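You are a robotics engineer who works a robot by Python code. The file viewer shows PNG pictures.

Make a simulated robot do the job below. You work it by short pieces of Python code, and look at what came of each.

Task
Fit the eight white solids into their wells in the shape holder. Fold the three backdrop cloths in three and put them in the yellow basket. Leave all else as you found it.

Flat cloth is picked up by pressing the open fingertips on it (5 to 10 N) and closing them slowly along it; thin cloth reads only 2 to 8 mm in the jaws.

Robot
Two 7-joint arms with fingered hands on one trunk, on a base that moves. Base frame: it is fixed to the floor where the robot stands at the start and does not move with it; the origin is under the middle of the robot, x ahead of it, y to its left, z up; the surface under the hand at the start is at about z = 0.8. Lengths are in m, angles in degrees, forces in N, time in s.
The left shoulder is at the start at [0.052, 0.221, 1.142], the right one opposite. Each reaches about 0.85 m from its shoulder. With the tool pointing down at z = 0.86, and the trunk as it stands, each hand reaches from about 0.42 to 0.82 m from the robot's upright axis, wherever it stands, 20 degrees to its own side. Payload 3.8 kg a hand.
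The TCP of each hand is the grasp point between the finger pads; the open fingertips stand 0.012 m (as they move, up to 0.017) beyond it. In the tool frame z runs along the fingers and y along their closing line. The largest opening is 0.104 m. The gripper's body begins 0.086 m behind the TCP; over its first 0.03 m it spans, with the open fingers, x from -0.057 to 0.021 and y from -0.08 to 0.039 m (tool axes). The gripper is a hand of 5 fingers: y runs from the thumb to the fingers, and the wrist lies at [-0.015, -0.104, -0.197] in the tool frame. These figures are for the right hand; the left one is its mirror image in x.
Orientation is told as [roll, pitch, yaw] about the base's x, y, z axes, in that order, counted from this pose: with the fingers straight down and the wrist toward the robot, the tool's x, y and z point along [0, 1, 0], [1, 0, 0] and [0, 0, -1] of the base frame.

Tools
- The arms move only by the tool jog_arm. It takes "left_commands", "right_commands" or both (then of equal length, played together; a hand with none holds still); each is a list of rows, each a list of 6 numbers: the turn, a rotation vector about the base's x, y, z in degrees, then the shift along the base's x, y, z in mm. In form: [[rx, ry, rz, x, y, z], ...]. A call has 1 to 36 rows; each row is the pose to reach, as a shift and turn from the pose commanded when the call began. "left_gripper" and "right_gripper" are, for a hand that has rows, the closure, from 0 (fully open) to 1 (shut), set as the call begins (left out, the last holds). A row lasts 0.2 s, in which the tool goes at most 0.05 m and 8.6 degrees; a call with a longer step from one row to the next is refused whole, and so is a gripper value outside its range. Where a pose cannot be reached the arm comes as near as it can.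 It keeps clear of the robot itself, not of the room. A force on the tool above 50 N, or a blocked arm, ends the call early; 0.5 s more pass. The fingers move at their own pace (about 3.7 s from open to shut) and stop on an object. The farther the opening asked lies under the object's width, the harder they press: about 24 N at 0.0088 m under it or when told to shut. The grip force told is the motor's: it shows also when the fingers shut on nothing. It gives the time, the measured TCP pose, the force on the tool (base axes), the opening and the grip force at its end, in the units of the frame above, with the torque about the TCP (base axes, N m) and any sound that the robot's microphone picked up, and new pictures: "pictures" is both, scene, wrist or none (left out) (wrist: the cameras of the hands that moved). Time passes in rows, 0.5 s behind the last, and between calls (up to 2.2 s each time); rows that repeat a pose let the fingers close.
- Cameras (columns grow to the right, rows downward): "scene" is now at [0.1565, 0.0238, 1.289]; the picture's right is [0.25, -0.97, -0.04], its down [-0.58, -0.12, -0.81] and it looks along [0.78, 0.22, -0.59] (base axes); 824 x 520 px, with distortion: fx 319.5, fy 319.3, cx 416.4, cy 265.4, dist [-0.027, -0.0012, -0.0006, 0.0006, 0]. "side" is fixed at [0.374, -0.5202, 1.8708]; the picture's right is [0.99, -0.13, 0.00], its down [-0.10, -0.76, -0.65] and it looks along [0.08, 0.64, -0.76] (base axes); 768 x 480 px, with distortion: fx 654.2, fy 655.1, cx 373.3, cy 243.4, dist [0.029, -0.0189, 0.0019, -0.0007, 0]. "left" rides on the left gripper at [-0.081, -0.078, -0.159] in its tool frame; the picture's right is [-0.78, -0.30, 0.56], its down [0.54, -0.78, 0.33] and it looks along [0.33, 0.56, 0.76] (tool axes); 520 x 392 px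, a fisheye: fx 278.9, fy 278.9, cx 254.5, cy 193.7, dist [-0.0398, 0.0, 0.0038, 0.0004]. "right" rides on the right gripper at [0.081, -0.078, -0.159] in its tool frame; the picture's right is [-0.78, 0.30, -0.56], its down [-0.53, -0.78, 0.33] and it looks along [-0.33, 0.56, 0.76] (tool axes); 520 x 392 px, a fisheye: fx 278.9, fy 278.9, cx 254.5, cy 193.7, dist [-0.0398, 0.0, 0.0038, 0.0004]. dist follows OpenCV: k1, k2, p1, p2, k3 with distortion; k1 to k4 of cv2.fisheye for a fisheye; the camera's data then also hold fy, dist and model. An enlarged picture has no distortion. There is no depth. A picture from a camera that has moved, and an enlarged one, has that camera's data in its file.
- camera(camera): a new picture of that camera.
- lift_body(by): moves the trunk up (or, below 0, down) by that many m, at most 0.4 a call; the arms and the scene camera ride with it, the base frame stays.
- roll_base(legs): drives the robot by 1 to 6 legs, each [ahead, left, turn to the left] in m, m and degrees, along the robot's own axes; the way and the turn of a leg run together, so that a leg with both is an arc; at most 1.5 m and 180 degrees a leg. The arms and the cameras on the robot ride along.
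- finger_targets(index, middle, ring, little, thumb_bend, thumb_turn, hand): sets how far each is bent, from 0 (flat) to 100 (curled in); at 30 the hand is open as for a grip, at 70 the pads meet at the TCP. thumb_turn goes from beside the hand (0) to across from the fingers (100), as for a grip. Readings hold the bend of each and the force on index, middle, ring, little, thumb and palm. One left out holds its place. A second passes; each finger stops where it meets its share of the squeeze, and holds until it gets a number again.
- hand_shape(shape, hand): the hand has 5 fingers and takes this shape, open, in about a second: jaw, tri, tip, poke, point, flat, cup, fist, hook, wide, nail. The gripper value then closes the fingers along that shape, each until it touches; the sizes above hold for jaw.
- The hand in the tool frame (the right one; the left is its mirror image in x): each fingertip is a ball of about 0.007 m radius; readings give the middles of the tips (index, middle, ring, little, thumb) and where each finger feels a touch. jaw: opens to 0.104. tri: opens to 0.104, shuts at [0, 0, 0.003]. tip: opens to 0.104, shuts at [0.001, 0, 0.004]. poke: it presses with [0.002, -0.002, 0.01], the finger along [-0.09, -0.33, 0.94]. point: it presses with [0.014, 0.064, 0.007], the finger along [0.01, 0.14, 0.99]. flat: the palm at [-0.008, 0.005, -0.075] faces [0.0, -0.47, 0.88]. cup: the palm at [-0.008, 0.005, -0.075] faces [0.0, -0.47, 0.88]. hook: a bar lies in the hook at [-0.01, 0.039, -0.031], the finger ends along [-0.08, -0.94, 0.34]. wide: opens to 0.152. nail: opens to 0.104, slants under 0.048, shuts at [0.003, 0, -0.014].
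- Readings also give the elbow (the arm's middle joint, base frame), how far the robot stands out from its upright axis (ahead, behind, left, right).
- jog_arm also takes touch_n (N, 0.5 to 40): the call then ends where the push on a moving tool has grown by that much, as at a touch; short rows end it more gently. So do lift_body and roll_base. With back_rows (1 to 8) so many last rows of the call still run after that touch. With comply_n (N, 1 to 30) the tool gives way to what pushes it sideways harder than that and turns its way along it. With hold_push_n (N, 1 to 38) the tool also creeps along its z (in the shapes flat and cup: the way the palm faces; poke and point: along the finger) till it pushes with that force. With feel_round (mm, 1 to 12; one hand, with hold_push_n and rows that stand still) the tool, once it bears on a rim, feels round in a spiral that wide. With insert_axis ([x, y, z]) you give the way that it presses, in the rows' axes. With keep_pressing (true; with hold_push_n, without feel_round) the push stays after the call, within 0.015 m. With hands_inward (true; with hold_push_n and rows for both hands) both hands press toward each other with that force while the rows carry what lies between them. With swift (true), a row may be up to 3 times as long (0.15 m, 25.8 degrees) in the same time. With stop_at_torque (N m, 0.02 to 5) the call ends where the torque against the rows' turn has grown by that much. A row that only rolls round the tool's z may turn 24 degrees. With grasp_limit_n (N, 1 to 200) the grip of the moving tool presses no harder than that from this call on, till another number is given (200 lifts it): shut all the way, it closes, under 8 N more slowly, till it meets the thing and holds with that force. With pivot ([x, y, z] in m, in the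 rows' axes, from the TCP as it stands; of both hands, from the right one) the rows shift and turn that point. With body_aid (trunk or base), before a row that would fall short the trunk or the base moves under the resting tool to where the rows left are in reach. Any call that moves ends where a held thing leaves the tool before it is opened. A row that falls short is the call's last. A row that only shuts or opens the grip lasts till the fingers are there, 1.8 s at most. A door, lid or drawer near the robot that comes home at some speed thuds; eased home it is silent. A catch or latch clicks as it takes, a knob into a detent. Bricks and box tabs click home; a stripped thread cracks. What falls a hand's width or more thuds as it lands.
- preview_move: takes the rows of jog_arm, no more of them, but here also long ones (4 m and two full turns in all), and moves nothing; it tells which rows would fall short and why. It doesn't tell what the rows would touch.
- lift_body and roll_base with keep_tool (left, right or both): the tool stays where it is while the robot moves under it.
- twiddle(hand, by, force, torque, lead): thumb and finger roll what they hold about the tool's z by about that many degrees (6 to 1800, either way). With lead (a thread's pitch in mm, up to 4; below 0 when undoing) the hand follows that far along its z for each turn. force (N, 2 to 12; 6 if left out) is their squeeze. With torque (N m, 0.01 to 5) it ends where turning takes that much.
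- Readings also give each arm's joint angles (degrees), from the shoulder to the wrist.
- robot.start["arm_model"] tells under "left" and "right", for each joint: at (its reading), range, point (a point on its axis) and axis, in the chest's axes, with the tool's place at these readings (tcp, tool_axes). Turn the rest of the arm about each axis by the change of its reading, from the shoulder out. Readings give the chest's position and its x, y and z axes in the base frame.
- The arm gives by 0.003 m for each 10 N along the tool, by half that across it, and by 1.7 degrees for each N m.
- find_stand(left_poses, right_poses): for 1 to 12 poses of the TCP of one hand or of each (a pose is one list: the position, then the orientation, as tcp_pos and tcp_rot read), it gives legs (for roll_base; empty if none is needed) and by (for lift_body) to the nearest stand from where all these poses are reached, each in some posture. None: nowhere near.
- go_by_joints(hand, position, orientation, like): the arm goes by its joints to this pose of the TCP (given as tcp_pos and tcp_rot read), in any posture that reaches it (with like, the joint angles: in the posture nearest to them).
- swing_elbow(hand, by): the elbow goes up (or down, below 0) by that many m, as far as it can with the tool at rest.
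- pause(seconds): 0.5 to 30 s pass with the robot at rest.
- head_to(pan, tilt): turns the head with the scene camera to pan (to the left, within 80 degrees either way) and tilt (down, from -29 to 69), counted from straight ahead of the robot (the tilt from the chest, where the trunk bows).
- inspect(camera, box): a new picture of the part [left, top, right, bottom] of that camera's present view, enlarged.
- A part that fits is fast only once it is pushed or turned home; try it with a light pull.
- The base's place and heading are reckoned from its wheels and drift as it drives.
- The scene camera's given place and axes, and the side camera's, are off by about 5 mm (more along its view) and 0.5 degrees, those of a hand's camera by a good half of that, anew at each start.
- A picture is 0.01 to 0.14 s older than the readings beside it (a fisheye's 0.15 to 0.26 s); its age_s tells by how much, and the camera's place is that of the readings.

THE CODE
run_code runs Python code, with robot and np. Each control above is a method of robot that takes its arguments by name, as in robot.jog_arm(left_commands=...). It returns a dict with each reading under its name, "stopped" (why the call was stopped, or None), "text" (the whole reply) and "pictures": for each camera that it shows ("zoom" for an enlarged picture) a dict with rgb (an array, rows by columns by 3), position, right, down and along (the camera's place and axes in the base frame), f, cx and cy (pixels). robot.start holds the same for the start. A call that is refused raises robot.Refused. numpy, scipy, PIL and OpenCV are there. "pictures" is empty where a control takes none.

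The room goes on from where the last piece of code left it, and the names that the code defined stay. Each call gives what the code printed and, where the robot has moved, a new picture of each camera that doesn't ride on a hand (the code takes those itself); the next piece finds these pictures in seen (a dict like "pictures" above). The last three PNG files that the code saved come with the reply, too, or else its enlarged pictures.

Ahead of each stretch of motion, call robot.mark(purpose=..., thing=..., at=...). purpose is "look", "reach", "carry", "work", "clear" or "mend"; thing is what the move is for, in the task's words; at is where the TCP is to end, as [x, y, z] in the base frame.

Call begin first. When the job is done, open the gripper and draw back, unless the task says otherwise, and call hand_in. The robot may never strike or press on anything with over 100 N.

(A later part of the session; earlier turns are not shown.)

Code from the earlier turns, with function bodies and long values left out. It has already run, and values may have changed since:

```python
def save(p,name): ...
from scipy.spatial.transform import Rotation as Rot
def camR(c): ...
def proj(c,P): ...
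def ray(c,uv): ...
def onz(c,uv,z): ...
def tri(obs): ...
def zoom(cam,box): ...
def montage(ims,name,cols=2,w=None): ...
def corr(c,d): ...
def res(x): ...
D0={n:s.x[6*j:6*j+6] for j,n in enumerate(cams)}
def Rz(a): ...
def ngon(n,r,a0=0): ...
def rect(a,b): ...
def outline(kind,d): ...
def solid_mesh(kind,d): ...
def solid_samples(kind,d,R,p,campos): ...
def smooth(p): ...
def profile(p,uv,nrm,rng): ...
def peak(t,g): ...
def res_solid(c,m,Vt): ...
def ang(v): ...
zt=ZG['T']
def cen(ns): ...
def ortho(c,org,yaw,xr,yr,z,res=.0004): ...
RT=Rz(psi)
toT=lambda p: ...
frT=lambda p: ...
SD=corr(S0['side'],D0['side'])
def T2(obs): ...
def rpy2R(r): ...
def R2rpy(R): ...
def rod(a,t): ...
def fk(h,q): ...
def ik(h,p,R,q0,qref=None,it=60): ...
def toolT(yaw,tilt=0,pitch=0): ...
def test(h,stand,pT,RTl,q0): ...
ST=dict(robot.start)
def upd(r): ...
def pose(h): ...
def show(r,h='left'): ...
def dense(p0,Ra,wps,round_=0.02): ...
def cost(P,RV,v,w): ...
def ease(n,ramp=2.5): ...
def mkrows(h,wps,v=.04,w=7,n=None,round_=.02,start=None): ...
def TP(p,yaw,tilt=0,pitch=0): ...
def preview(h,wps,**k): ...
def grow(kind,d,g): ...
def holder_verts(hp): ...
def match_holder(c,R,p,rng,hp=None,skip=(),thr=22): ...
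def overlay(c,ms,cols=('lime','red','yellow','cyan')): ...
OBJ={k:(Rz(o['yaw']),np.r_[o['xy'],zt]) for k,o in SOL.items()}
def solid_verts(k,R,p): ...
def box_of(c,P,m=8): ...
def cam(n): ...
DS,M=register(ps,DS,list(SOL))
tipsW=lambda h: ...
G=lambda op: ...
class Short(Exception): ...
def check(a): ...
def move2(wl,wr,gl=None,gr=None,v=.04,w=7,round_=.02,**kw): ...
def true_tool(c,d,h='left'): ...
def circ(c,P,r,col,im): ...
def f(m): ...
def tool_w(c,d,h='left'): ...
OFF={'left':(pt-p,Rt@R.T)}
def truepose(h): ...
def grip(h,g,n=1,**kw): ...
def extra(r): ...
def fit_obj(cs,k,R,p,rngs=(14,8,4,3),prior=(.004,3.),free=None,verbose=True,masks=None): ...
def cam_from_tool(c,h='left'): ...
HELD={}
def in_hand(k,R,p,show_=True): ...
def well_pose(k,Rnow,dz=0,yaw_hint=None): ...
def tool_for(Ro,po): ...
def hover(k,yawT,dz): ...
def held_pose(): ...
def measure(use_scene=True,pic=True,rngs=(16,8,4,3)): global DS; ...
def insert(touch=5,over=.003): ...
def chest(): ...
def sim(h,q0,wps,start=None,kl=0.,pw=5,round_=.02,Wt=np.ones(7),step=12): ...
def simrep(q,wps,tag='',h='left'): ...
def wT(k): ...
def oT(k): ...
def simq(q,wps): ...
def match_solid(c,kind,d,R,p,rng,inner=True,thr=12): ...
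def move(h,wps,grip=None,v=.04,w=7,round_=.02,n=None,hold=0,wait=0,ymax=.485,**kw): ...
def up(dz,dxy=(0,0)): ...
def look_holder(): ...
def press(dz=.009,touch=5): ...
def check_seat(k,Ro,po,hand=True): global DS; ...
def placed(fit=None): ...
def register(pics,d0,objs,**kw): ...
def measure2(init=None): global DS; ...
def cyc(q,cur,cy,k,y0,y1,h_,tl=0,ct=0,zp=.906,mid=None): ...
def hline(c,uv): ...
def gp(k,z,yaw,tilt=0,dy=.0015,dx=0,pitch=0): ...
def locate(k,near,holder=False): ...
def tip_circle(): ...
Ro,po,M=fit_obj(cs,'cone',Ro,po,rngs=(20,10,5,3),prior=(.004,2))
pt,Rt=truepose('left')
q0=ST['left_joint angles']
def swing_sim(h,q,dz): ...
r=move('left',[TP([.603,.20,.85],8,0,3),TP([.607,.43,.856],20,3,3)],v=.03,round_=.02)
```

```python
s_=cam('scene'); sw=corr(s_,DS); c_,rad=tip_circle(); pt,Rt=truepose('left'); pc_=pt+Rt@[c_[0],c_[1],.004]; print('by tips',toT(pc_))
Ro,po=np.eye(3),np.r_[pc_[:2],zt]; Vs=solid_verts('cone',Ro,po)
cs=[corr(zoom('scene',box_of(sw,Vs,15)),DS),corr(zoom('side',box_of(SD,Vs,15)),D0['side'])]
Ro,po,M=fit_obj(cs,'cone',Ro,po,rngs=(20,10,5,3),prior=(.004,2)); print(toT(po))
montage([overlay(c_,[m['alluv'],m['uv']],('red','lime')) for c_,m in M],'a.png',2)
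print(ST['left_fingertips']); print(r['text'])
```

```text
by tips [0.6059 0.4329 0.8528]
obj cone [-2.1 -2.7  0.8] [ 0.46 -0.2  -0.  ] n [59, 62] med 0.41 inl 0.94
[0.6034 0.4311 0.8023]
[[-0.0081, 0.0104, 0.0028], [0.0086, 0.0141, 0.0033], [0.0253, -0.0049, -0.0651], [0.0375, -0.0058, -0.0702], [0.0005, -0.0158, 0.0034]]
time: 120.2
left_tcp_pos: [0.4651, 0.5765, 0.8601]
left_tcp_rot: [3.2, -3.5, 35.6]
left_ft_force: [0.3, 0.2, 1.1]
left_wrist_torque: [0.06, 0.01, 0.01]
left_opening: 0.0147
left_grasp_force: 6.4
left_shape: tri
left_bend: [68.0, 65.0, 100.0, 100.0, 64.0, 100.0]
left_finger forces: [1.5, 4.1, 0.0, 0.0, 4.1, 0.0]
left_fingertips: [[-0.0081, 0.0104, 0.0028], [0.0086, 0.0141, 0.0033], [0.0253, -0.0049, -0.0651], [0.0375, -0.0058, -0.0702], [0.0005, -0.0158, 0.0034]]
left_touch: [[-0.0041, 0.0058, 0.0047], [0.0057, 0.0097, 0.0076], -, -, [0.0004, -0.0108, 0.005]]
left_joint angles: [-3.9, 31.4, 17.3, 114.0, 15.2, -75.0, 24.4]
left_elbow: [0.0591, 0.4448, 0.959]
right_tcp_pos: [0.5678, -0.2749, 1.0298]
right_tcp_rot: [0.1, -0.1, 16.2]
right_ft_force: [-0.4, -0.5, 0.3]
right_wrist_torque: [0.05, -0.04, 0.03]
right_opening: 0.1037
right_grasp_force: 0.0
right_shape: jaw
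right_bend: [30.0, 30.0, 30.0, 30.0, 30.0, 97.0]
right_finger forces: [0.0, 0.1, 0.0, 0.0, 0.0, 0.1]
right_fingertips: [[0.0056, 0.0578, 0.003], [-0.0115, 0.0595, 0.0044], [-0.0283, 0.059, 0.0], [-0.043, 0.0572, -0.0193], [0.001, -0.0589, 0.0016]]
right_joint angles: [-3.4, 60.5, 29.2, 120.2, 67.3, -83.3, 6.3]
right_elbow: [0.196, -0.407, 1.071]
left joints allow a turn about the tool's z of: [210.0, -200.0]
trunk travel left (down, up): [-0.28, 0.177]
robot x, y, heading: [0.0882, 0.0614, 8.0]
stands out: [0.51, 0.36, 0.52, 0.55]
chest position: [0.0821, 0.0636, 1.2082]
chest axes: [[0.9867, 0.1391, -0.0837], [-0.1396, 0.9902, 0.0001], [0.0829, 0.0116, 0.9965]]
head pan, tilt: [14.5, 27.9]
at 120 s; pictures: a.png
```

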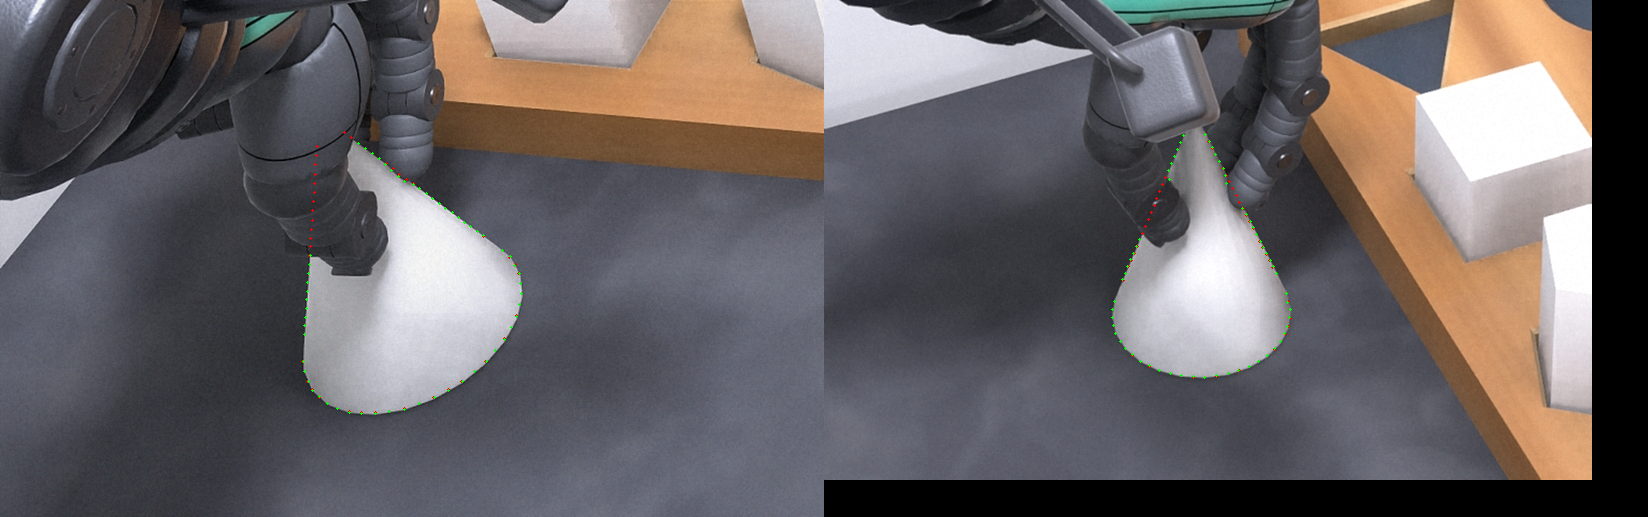

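```python
OBJ['cone']=(np.eye(3),np.r_[po[:2],zt]); HELD.clear()
top=po+Ro@[0,0,.051]; o_=OFF['left'][0]+(top-pc_)*[1,1,0]; OFF['left']=(o_,OFF['left'][1]); print(toT(o_))
robot.mark(purpose='mend',thing='white cone',at=list(OBJ['cone'][1]+[0,0,.036]))
r=upd(robot.finger_targets(index=47,middle=42,thumb_bend=47,hand='left')); show(r); print(ST['left_fingertips'],ST['left_bend'],ST['left_shape'])
```

```text
[-0.0016  0.0018 -0.0035]
t 121.5 stop None | T [0.606  0.4257 0.8592] rpyT [ 3.2 -3.5 19.5] F [-0.2, -0.2, -0.1] open 0.0444 grip 0.0 ff [0.1, 0.0, 0.0, 0.0, 0.0, 0.1] q [-3.9, 31.4, 17.2, 114.0, 15.1, -74.9, 24.4] elb [0.18 0.41 0.96]
[[-0.0058, 0.0203, 0.0039], [0.01, 0.0216, 0.0036], [0.0253, -0.0049, -0.0651], [0.0375, -0.0058, -0.0702], [0.0053, -0.0376, 0.0027]] [60.0, 58.0, 100.0, 100.0, 49.0, 100.0] fingers
at 121 s; pictures: scene, side
```

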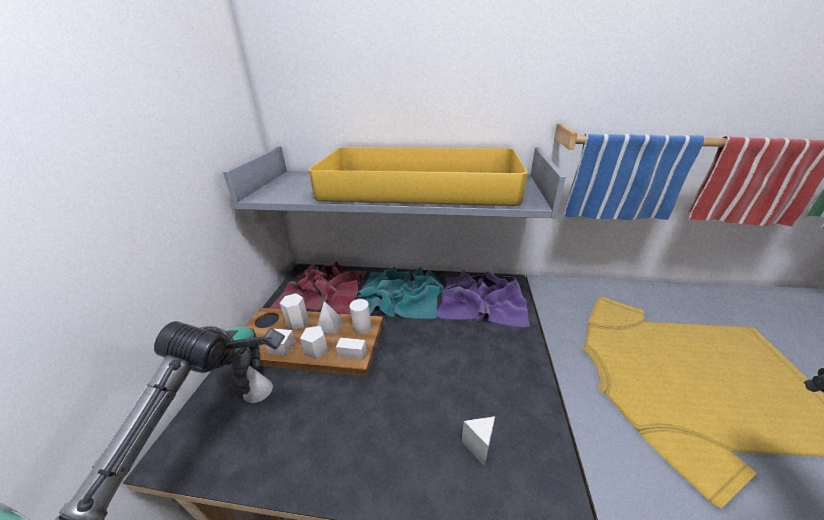

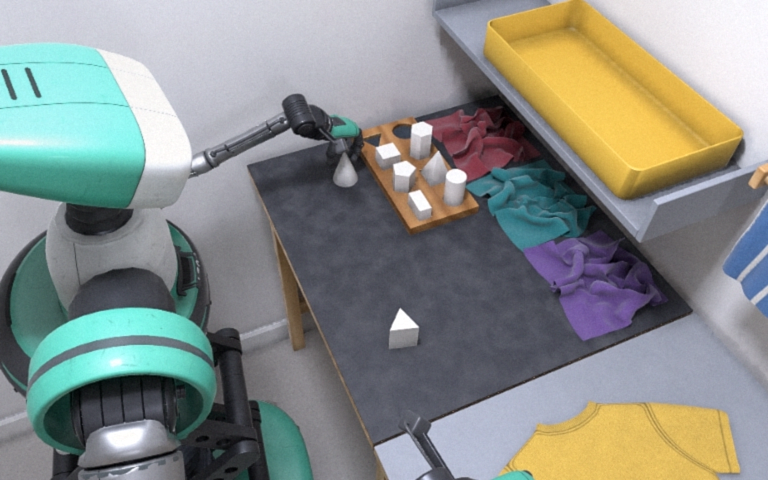

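```python
r=upd(robot.finger_targets(index=47,middle=42,thumb_turn=94,hand='left')); show(r); print(ST['left_fingertips'],ST['left_bend'],ST['left_shape'])
```

```text
t 122.8 stop None | T [0.606  0.4257 0.8593] rpyT [ 3.2 -3.4 19.6] F [0.0, -0.5, -0.2] open 0.0603 grip 0.1 ff [0.0, 0.0, 0.0, 0.0, 0.1, 0.1] q [-3.9, 31.4, 17.2, 114.0, 15.1, -74.9, 24.4] elb [0.18 0.41 0.96]
[[-0.0065, 0.0364, 0.0037], [0.0113, 0.0365, 0.0048], [0.0253, -0.0049, -0.0651], [0.0375, -0.0058, -0.0702], [-0.0097, -0.0391, 0.0026]] [47.0, 47.0, 100.0, 100.0, 49.0, 95.0] fingers
at 123 s; pictures: scene, side
```

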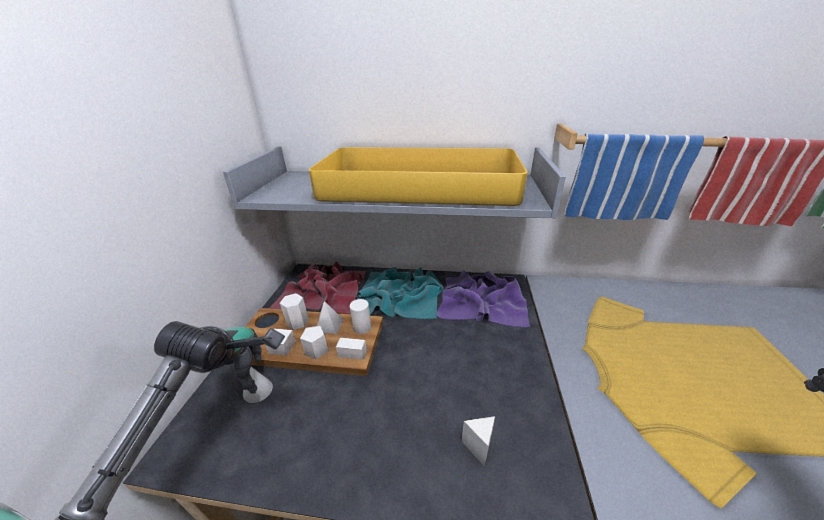

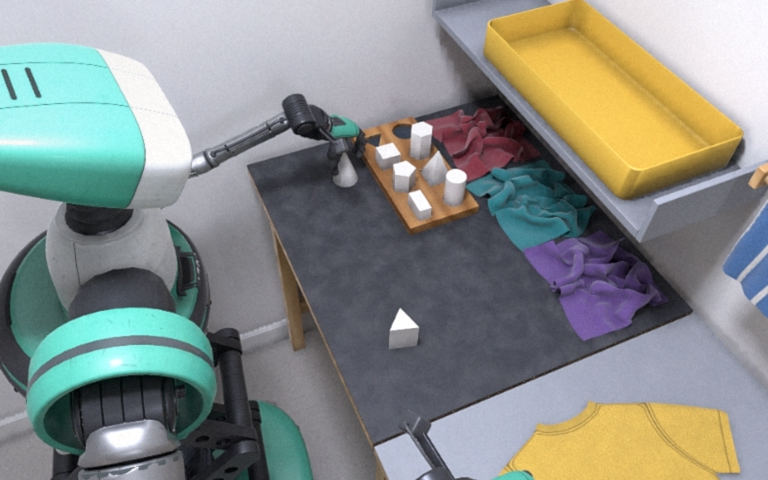

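```python
Rg=RT@toolT(16,17,.5); pg=OBJ['cone'][1]+[0,0,.033]-Rg@[-.0078,-.001,.003]
r=move('left',[(pg,Rg)],v=.012,w=4,grasp_limit_n=14); print(ST['left_fingertips'],ST['left_bend'],ST['left_shape'])
s_=cam('scene'); sw=corr(s_,DS); Vs=solid_verts('cone',*OBJ['cone']); pt,Rt=truepose('left'); tp=np.array(ST['left_fingertips'])[[0,4]]@Rt.T+pt
c=cam('left'); d=cam_from_tool(c); z=corr(zoom('left',box_of(corr(c,d),np.r_[Vs,tp],18)),d)
Rh,ph,Mh=fit_obj([z],'cone',*OBJ['cone'],rngs=(20,12,6,4,3),prior=(.004,.02)); print('hand cam: cone-model T',toT(ph-OBJ['cone'][1])*1000)
cs=[corr(zoom('scene',box_of(sw,Vs,15)),DS),corr(zoom('side',box_of(SD,Vs,15)),D0['side'])]
Ro,po,M=fit_obj(cs,'cone',*OBJ['cone'],rngs=(10,5,3),prior=(.004,.1))
montage([circ(c_,tp,.0065,'yellow',overlay(c_,[m['alluv'],m['uv']],('red','lime'))) for c_,m in M+Mh],'a.png',2)
```

```text
t 124.3 stop None | T [0.6043 0.4361 0.8435] rpyT [16.3 -0.7 15.7] F [-0.1, -0.5, -0.7] open 0.061 grip 0.0 ff [0.1, 0.1, 0.0, 0.0, 0.0, 0.0] q [-1.3, 35.3, 9.2, 110.8, 7.5, -78.3, 22.0] elb [0.19 0.42 0.97]
[[-0.0058, 0.0372, 0.0035], [0.0115, 0.0438, 0.0038], [0.0253, -0.0049, -0.0651], [0.0375, -0.0058, -0.0702], [-0.0097, -0.0391, 0.0026]] [47.0, 42.0, 100.0, 100.0, 47.0, 95.0] fingers
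obj cone [-1.  -0.7 -2.1] [0.   0.66 0.  ] n [69] med 0.32 inl 0.93
hand cam: cone-model T [-1.6183 -0.2295 -2.0806]
obj cone [-1.  -0.9  0.9] [ 0.   -0.06 -0.  ] n [42, 50] med 0.32 inl 0.95
at 124 s; pictures: scene, side, a.png
```

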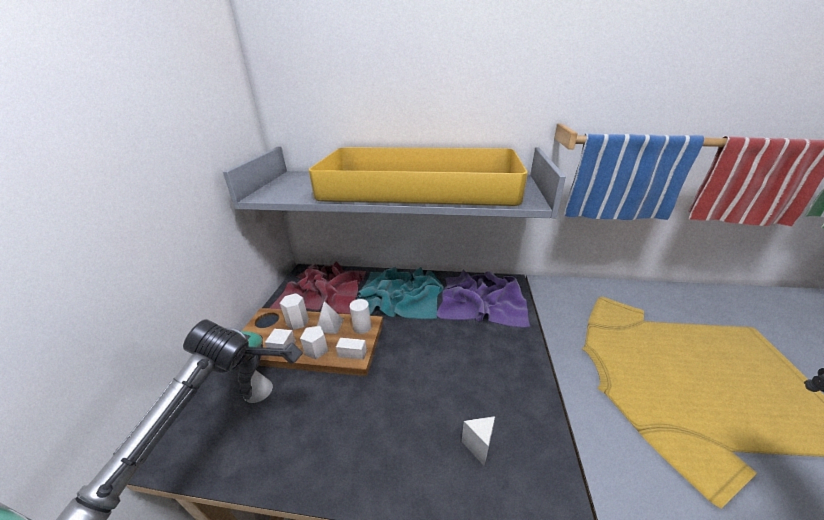

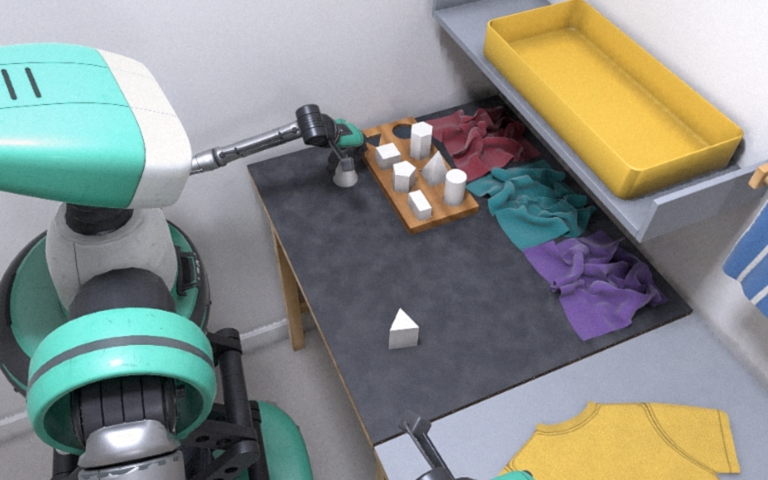

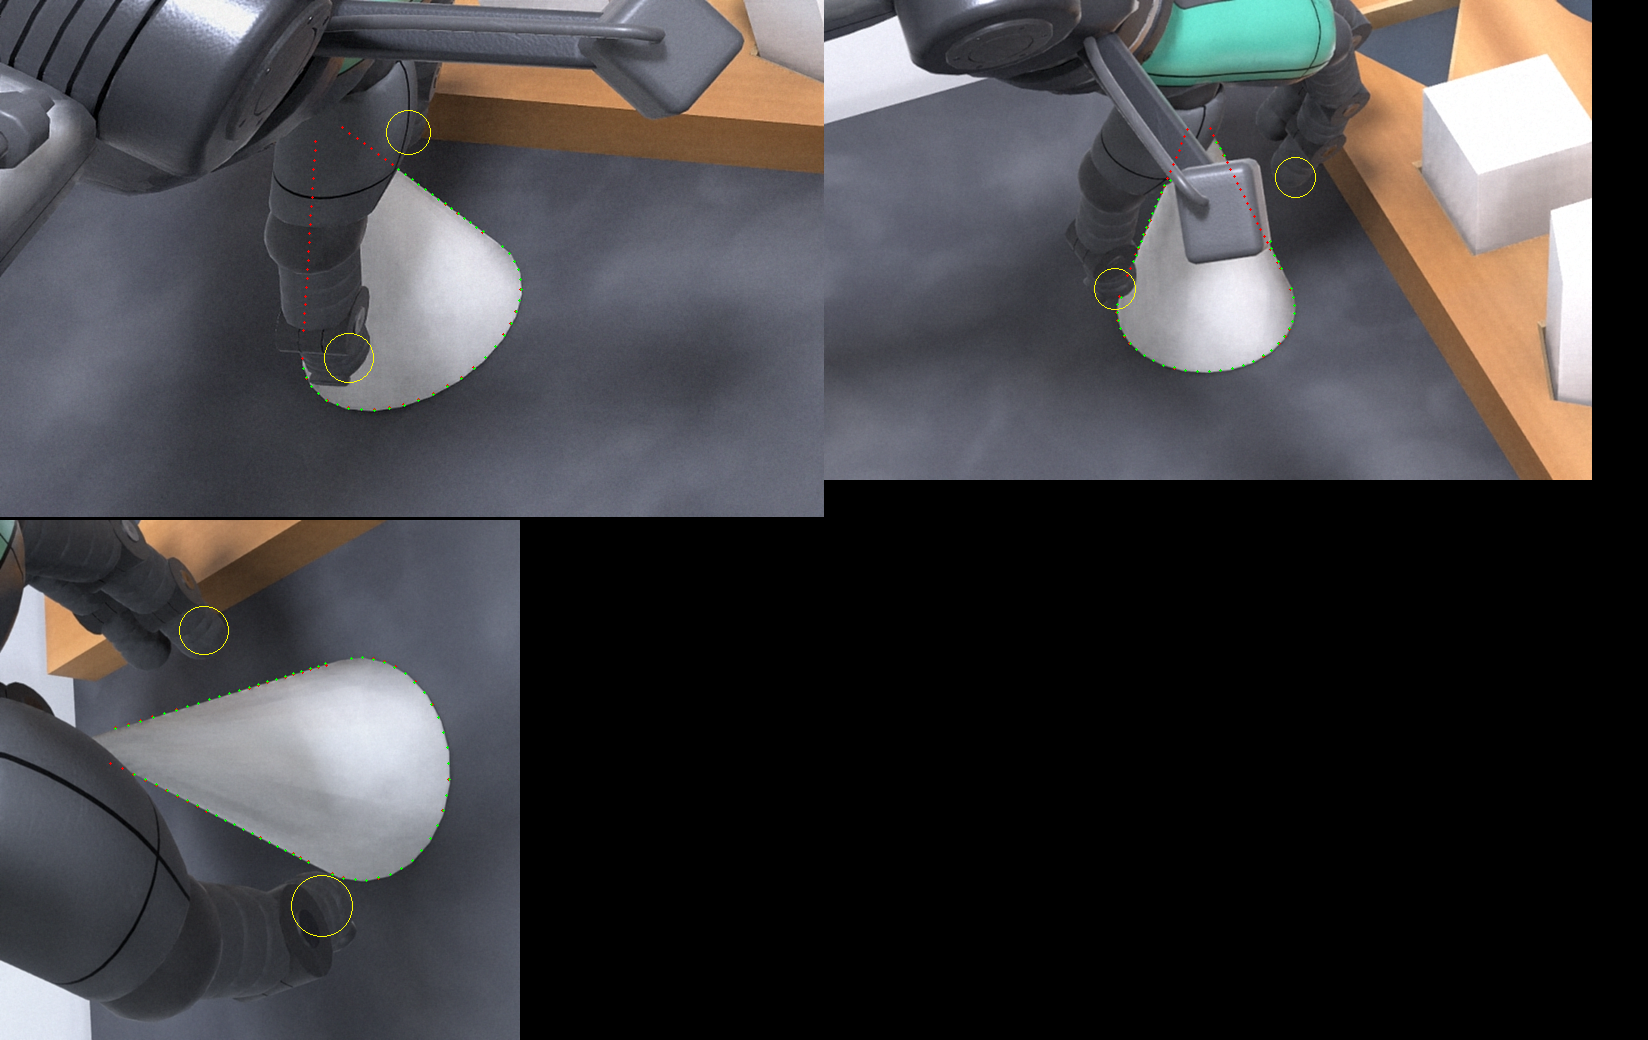

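```python
r=move('left',[up(-.001,(-.0005,-.0015))],n=2)
r=upd(robot.finger_targets(index=72,thumb_bend=72,hand='left')); show(r); print(ST['left_fingertips'],ST['left_bend'],ST.get('left_touch'))
```

```text
t 124.9 stop None | T [0.6032 0.4347 0.8422] rpyT [16.2 -0.7 15.7] F [0.0, -0.4, -0.4] open 0.061 grip 0.1 ff [0.0, 0.2, 0.0, 0.1, 0.0, 0.0] q [-1.5, 35.2, 9.2, 111.0, 7.4, -78.2, 22.2] elb [0.19 0.42 0.97]
t 126.2 stop None | T [0.6032 0.4346 0.8431] rpyT [16.2 -0.8 15.7] F [-0.7, -0.5, 1.0] open 0.0288 grip 7.1 ff [6.9, 0.0, 0.1, 0.0, 6.7, 0.1] q [-1.5, 35.2, 9.2, 111.1, 7.4, -78.2, 22.2] elb [0.19 0.42 0.97]
[[-0.0084, 0.034, 0.0064], [0.0115, 0.0438, 0.0038], [0.0253, -0.0049, -0.0651], [0.0375, -0.0058, -0.0702], [-0.0066, -0.0098, 0.0033]] [48.0, 42.0, 100.0, 100.0, 69.0, 98.0] [[-0.0095, 0.0284, 0.007], None, None, None, [-0.0081, -0.0047, 0.0052]]
at 126 s; pictures: scene, side
```

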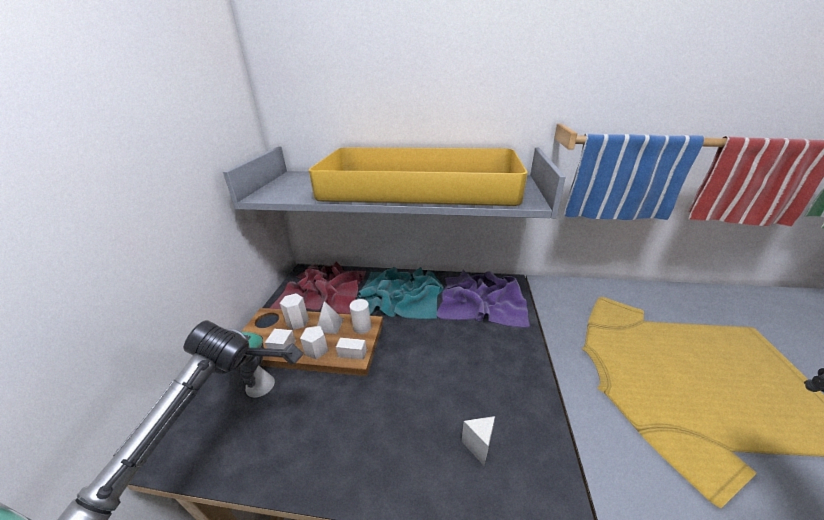

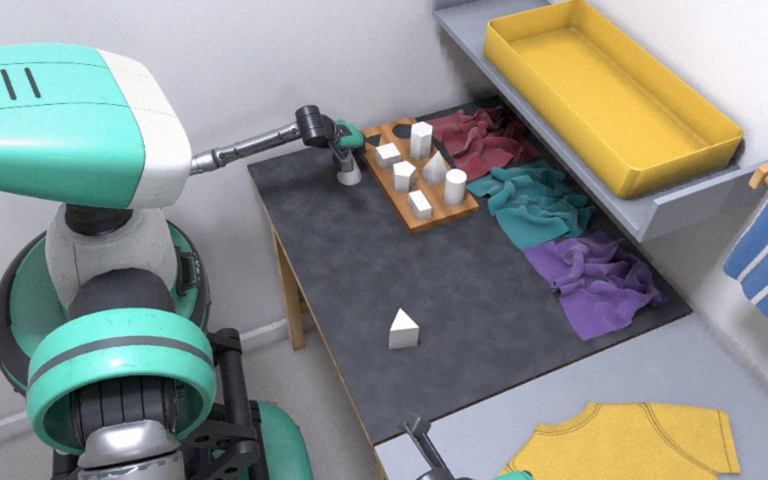

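```python
r=upd(robot.finger_targets(index=72,hand='left')); show(r); print(ST['left_fingertips'],ST['left_bend'],ST.get('left_touch')); extra(r)
def cone_now(guess):
    s_=cam('scene'); sw=corr(s_,DS); Vs=solid_verts('cone',*guess)
    cs=[corr(zoom('scene',box_of(sw,Vs,15)),DS),corr(zoom('side',box_of(SD,Vs,15)),D0['side'])]
    Ro,po,M=fit_obj(cs,'cone',*guess,rngs=(24,14,8,5,3),prior=(.004,2)); pt,Rt=truepose('left'); tp=np.array(ST['left_fingertips'])[[0,4]]@Rt.T+pt
    print('cone T',toT(po),'lean T',np.degrees(toT(Ro[:,2])[:2]),'tips in cone frame',((tp-po)@Ro@RT*1000).round(1))
    montage([circ(c_,tp,.0065,'yellow',overlay(c_,[m['alluv'],m['uv']],('red','lime'))) for c_,m in M],'a.png',2); return Ro,po
def tips_mid():
    pt,Rt=truepose('left'); return (np.array(ST['left_fingertips'])[[0,4]]@Rt.T+pt).mean(0)
Ro,po=cone_now((np.eye(3),np.r_[tips_mid()[:2],zt]))
```

```text
t 127.2 stop None | T [0.6034 0.4346 0.8427] rpyT [16.2 -0.8 15.7] F [0.1, 0.4, 0.3] open 0.0292 grip 4.6 ff [4.7, 0.0, 0.0, 0.0, 4.6, 0.0] q [-1.5, 35.2, 9.2, 111.0, 7.4, -78.2, 22.2] elb [0.19 0.42 0.97]
[[-0.0072, 0.035, 0.0057], [0.0115, 0.0438, 0.0038], [0.0253, -0.0049, -0.0651], [0.0375, -0.0058, -0.0702], [-0.01, -0.0088, 0.0034]] [47.0, 42.0, 100.0, 100.0, 69.0, 97.0] [[-0.0085, 0.0307, 0.0073], None, None, None, [-0.0103, -0.0037, 0.0049]]
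obj cone [ 1.4  0.9 -0. ] [ 0.3  -0.14 -0.  ] n [44, 59] med 0.34 inl 0.75
cone T [0.6181 0.434  0.8015] lean T [-0.2158 -0.2531] tips in cone frame [[ 19.    7.   30.4]
 [-22.2  -8.2  31.7]]
at 127 s; pictures: scene, side, a.png
```

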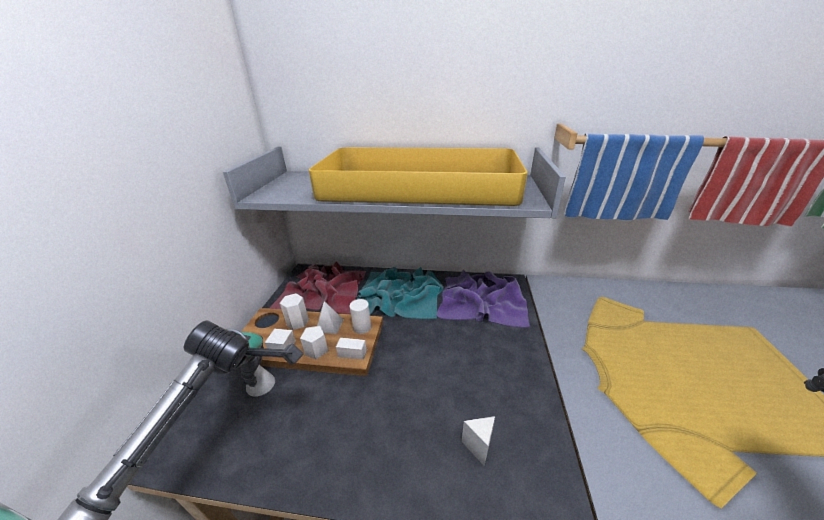

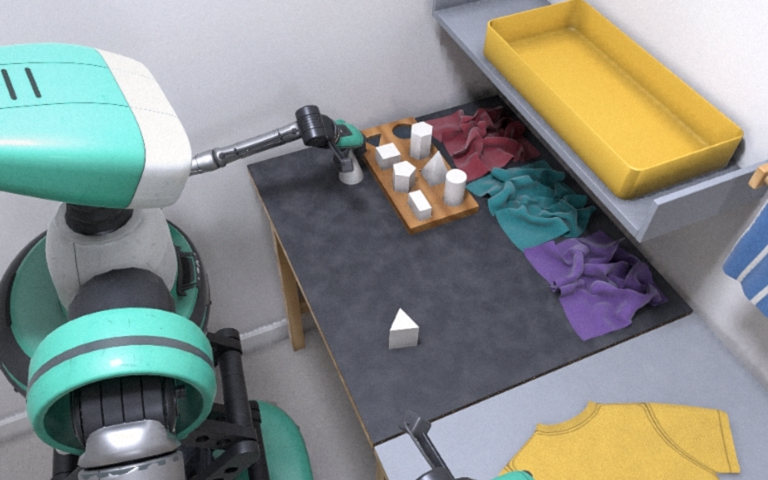

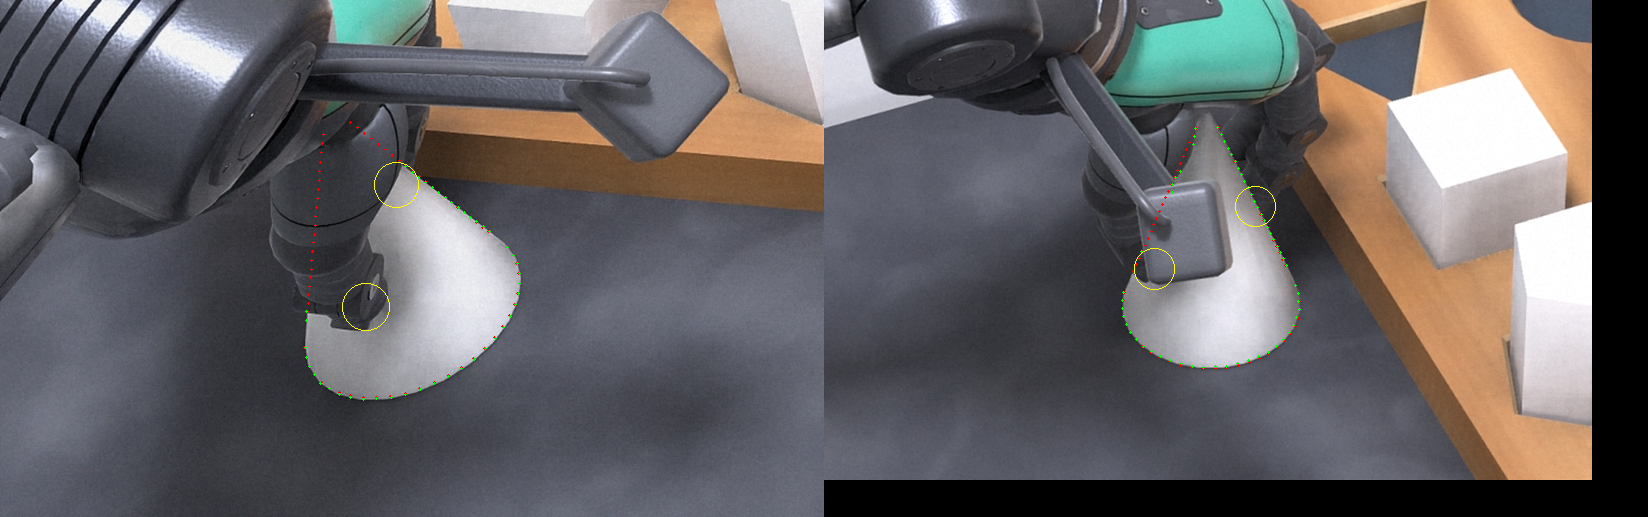

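```python
OBJ['cone']=(np.eye(3),np.r_[po[:2],zt])
r=upd(robot.jog_arm(left_commands=[[0]*6],grasp_limit_n=36)); show(r)
r=upd(robot.finger_targets(index=72,thumb_bend=74,hand='left')); show(r); print(ST['left_fingertips'],ST['left_bend'],ST.get('left_touch')); extra(r)
Ro,po=cone_now(OBJ['cone'])
```

```text
t 127.8 stop None | T [0.6032 0.4346 0.8427] rpyT [16.2 -0.8 15.7] F [-0.4, -0.2, 0.3] open 0.0283 grip 8.8 ff [8.8, 0.1, 0.1, 0.1, 8.4, 0.0] q [-1.5, 35.2, 9.2, 111.0, 7.3, -78.2, 22.2] elb [0.19 0.42 0.97]
t 128.8 stop None | T [0.6035 0.4345 0.843 ] rpyT [16.2 -0.9 15.7] F [0.2, 0.0, 0.9] open 0.0271 grip 7.6 ff [7.8, 0.0, 0.0, 0.0, 7.0, 0.1] q [-1.5, 35.2, 9.2, 111.1, 7.3, -78.1, 22.3] elb [0.19 0.42 0.97]
[[-0.0057, 0.0395, 0.0063], [0.0115, 0.0438, 0.0038], [0.0253, -0.0049, -0.0651], [0.0375, -0.0058, -0.0702], [-0.0043, -0.0025, 0.0002]] [44.0, 42.0, 100.0, 100.0, 75.0, 100.0] [[-0.0075, 0.0358, 0.0075], None, None, None, [-0.0053, 0.0037, 0.0013]]
obj cone [2.9 4.2 0.1] [ 0.37  0.23 -0.  ] n [43, 63] med 0.38 inl 0.88
cone T [0.6219 0.4375 0.8016] lean T [ 0.124  -0.4193] tips in cone frame [[ 19.    6.3  30.6]
 [-21.3  -5.6  36.4]]
at 129 s; pictures: scene, side, a.png
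```

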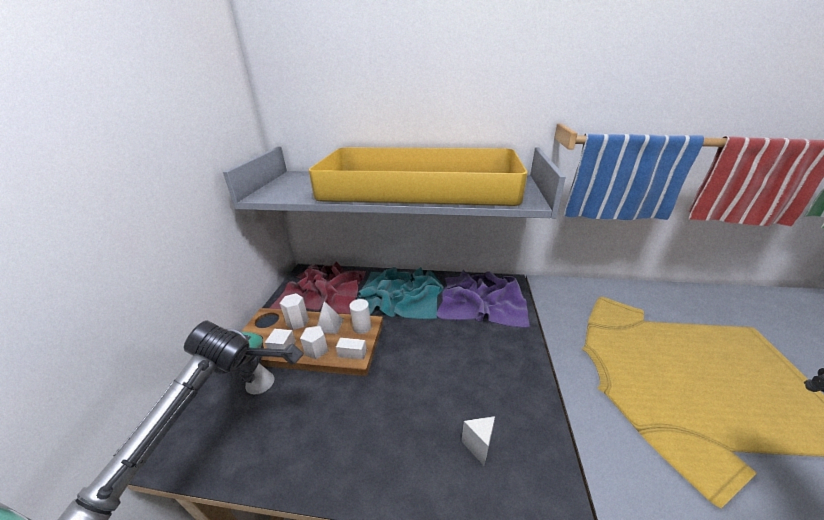

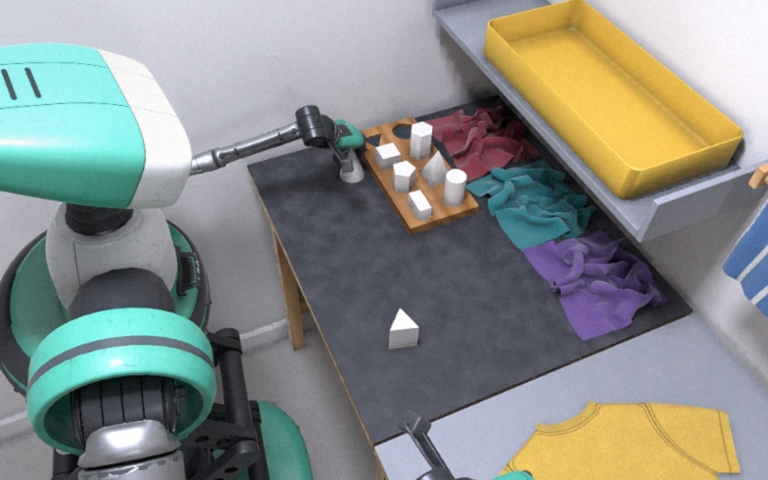

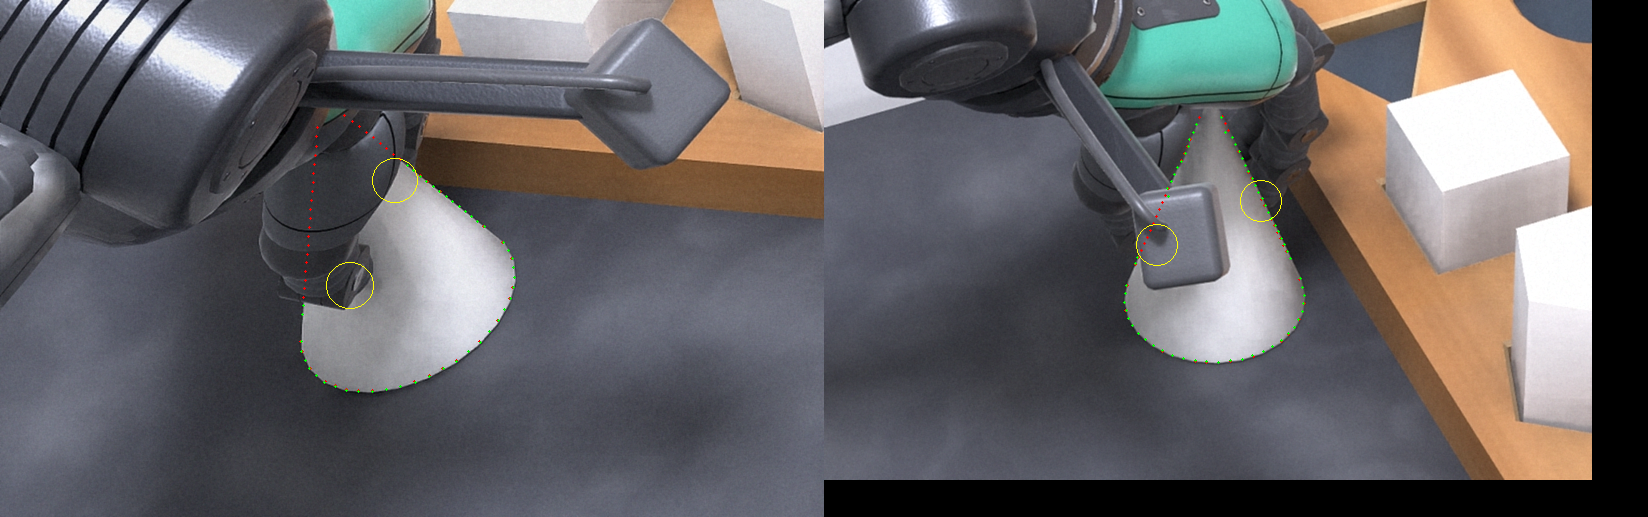

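```python
r=move('left',[up(0,(-.022,0))],v=.008); print(ST['left_fingertips'])
Ro,po=cone_now((np.eye(3),np.r_[po[:2],zt]+frT([-.022,0,0])))
```

```text
t 130.2 stop None | T [0.5815 0.4339 0.8428] rpyT [16.1 -0.9 15.7] F [0.1, 0.0, 0.6] open 0.0271 grip 8.1 ff [8.0, 0.0, 0.0, 0.0, 6.9, 0.0] q [-6.6, 34.6, 11.9, 115.6, 7.3, -78.4, 22.7] elb [0.17 0.42 0.97]
[[-0.0057, 0.0395, 0.0063], [0.0115, 0.0438, 0.0038], [0.0253, -0.0049, -0.0651], [0.0375, -0.0058, -0.0702], [-0.0032, -0.0012, -0.001]]
obj cone [ 0.1 -1.6  0.4] [ 0.38  0.26 -0.  ] n [43, 61] med 0.32 inl 0.95
cone T [0.5995 0.4363 0.8019] lean T [ 0.1444 -0.4403] tips in cone frame [[ 19.5   7.   30.1]
 [-19.9  -3.8  37.4]]
at 130 s; pictures: scene, side, a.png
```

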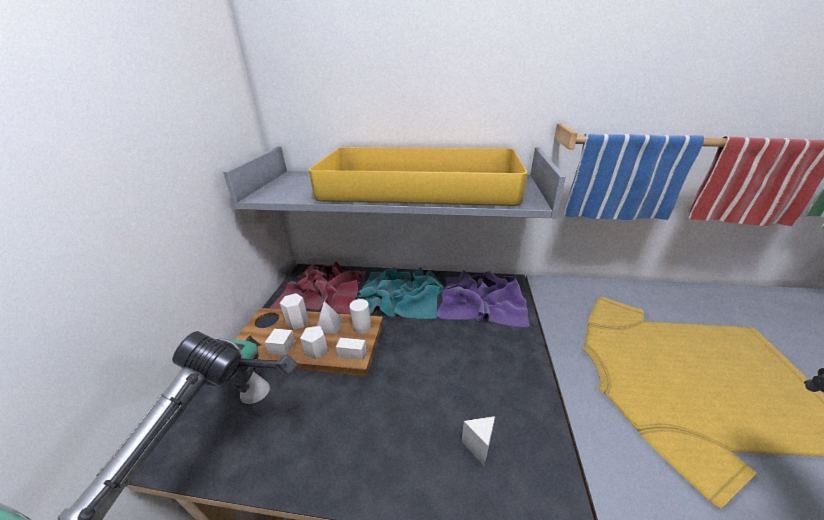

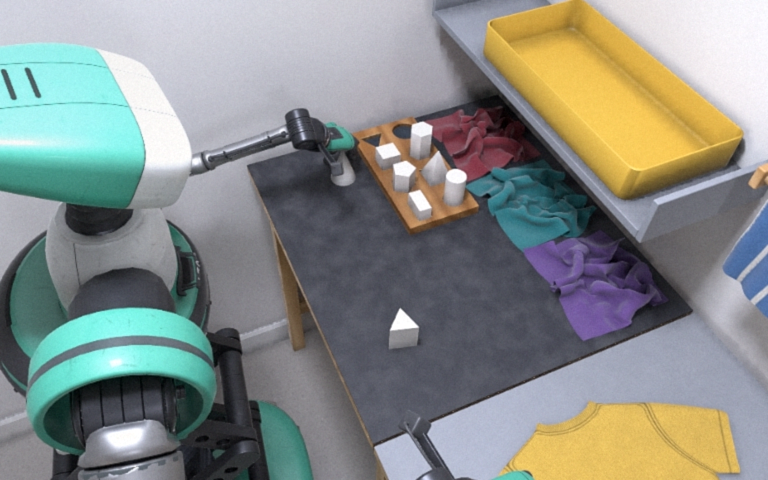

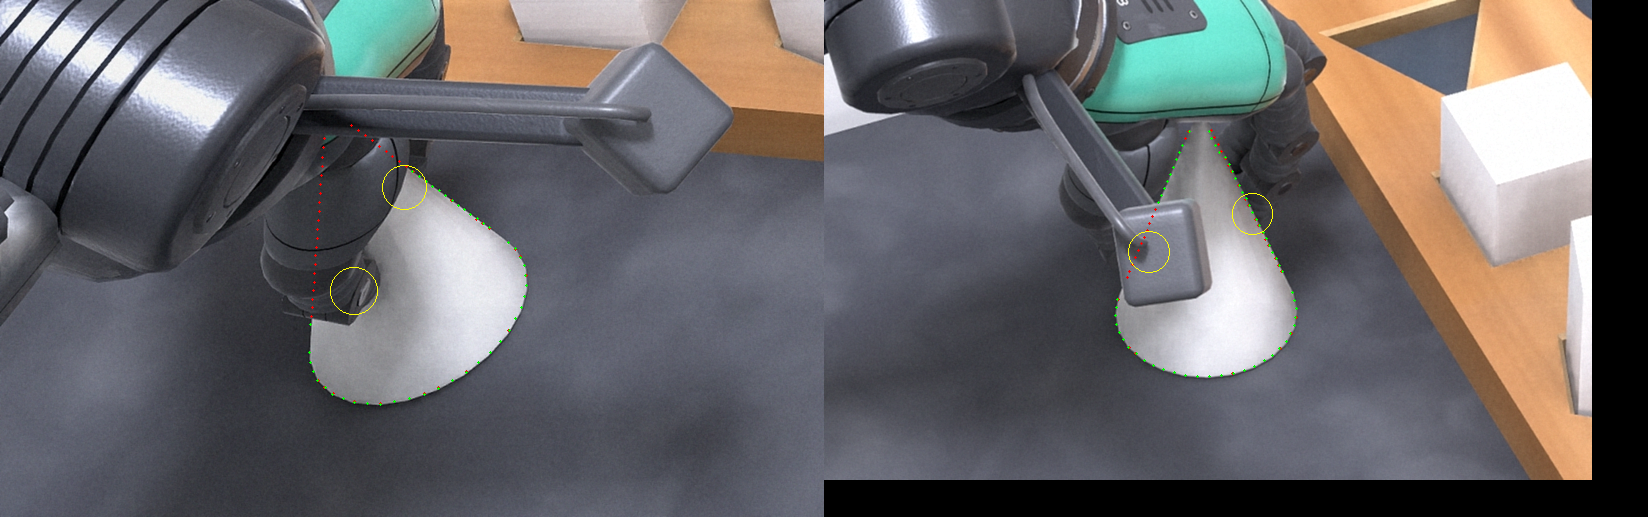

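```python
OBJ['cone']=(np.eye(3),np.r_[po[:2],zt])
r=grip('left',G(.074)); print(ST['left_shape'],ST['left_fingertips'],ST['left_bend'])
Ro,po=cone_now(OBJ['cone']); OBJ['cone']=(np.eye(3),np.r_[po[:2],zt])
```

```text
t 132.9 stop None | T [0.5814 0.4339 0.8423] rpyT [16.2 -0.7 15.7] F [-0.2, -0.1, -0.9] open 0.0754 grip 0.1 ff [0.1, 0.0, 0.1, 0.0, 0.0, 0.0] q [-6.5, 34.6, 11.8, 115.4, 7.4, -78.5, 22.6] elb [0.17 0.42 0.97]
tri [[-0.0076, 0.0433, 0.0043], [0.0087, 0.0434, 0.0039], [0.0252, -0.0072, -0.0565], [0.0354, -0.0082, -0.0622], [-0.0003, -0.0454, 0.003]] [41.0, 41.0, 95.0, 96.0, 41.0, 99.0]
obj cone [-0.7 -0.8  0.7] [ 0.7  -0.17 -0.  ] n [39, 63] med 0.30 inl 0.95
cone T [0.5988 0.4361 0.8022] lean T [-0.3537 -0.6259] tips in cone frame [[ 24.6   6.   30.4]
 [-62.5 -11.9  33.9]]
at 133 s; pictures: scene, side, a.png
```

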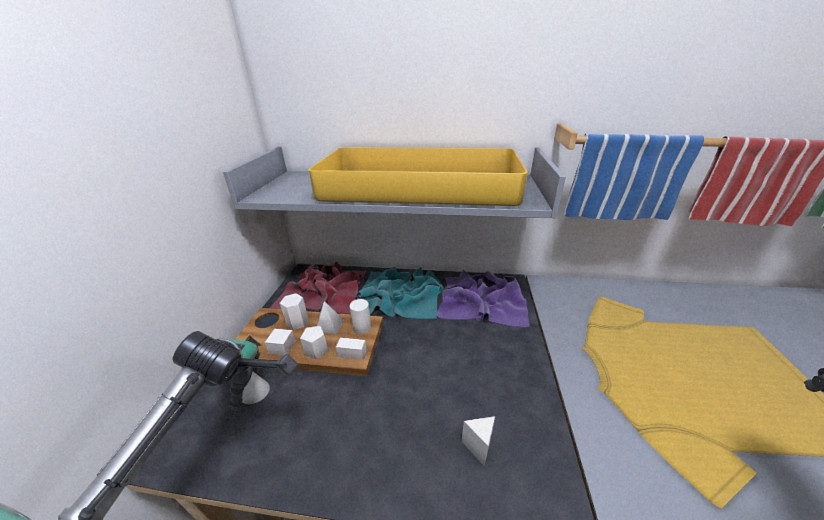

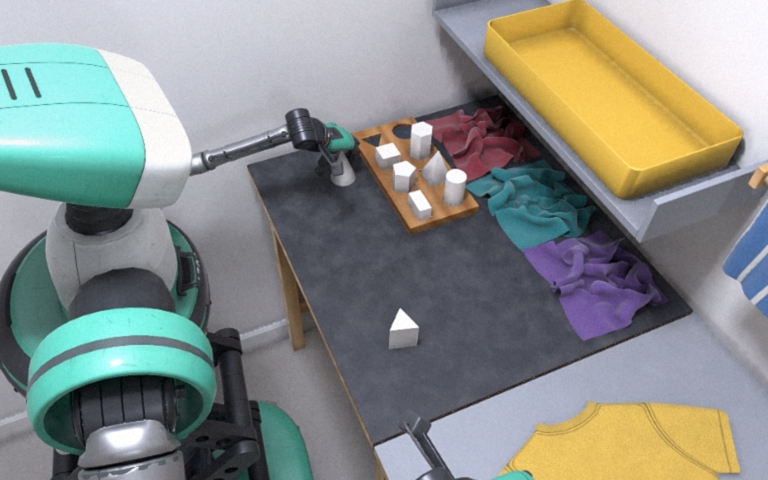

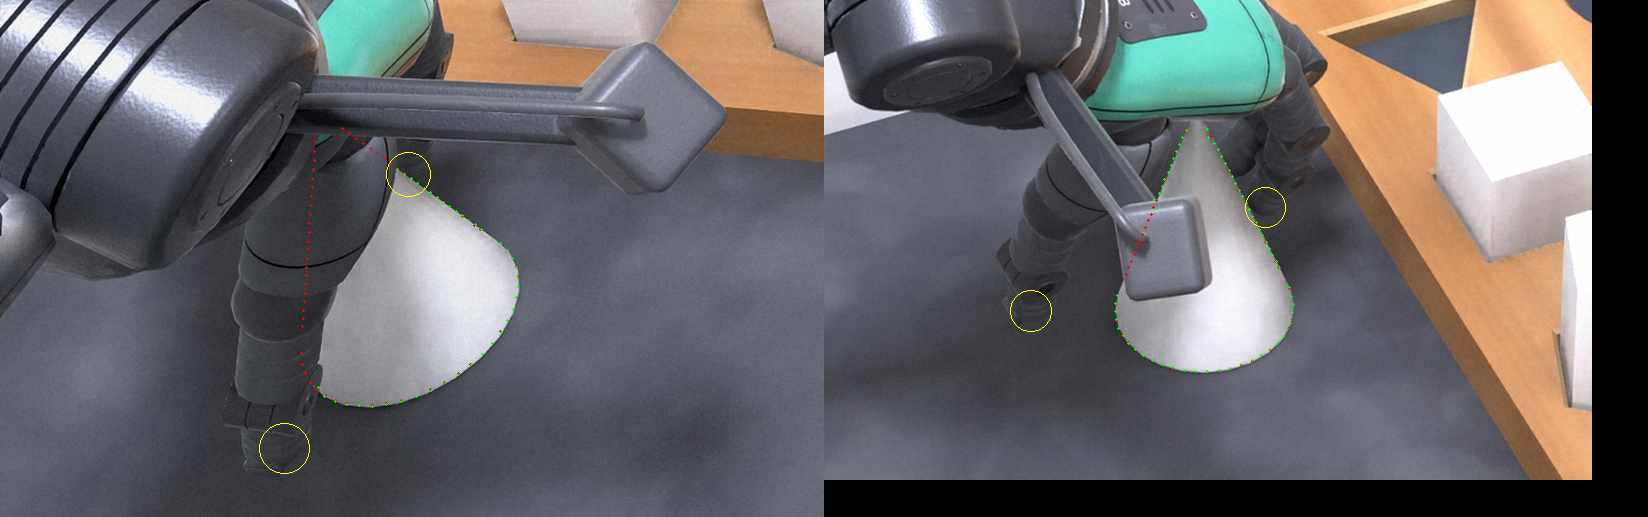

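```python
OFF['left']=(frT([-.0012,.003,-.0025]),OFF['left'][1])
r=move('left',[gp('cone',zt+.029,18,0,dy=.002,dx=-.0003,pitch=1)],v=.012,w=4,grip=G(.062))
c=cam('left'); d=cam_from_tool(c); z=corr(zoom('left',box_of(corr(c,d),solid_verts('cone',*OBJ['cone']),18)),d)
Rh,ph,Mh=fit_obj([z],'cone',*OBJ['cone'],rngs=(20,12,6,4,3),prior=(.004,.02)); pt,Rt=truepose('left'); print('hand cam: cone in tool',(ph-pt)@Rt*1000)
Ro,po=cone_now(OBJ['cone'])
```

```text
t 134.5 stop None | T [0.6022 0.434  0.8329] rpyT [ 0.2 -1.6 17.7] F [-0.3, 0.2, 0.0] open 0.0635 grip 0.1 ff [0.0, 0.0, 0.0, 0.0, 0.0, 0.0] q [-5.8, 31.1, 19.3, 109.9, 20.8, -70.1, 20.7] elb [0.17 0.41 0.96]
obj cone [ 0.6  0.9 -0.7] [ 0.   -0.01 -0.  ] n [63] med 0.41 inl 0.83
hand cam: cone in tool [-0.0257 -1.9728 29.5897]
obj cone [-0.1 -0.7  0.9] [ 0.48 -0.17 -0.  ] n [43, 67] med 0.28 inl 0.97
cone T [0.5987 0.4358 0.8025] lean T [-0.2925 -0.4186] tips in cone frame [[ 41.4   5.4  23.8]
 [-34.4 -10.2  24.4]]
at 135 s; pictures: scene, side, a.png
```

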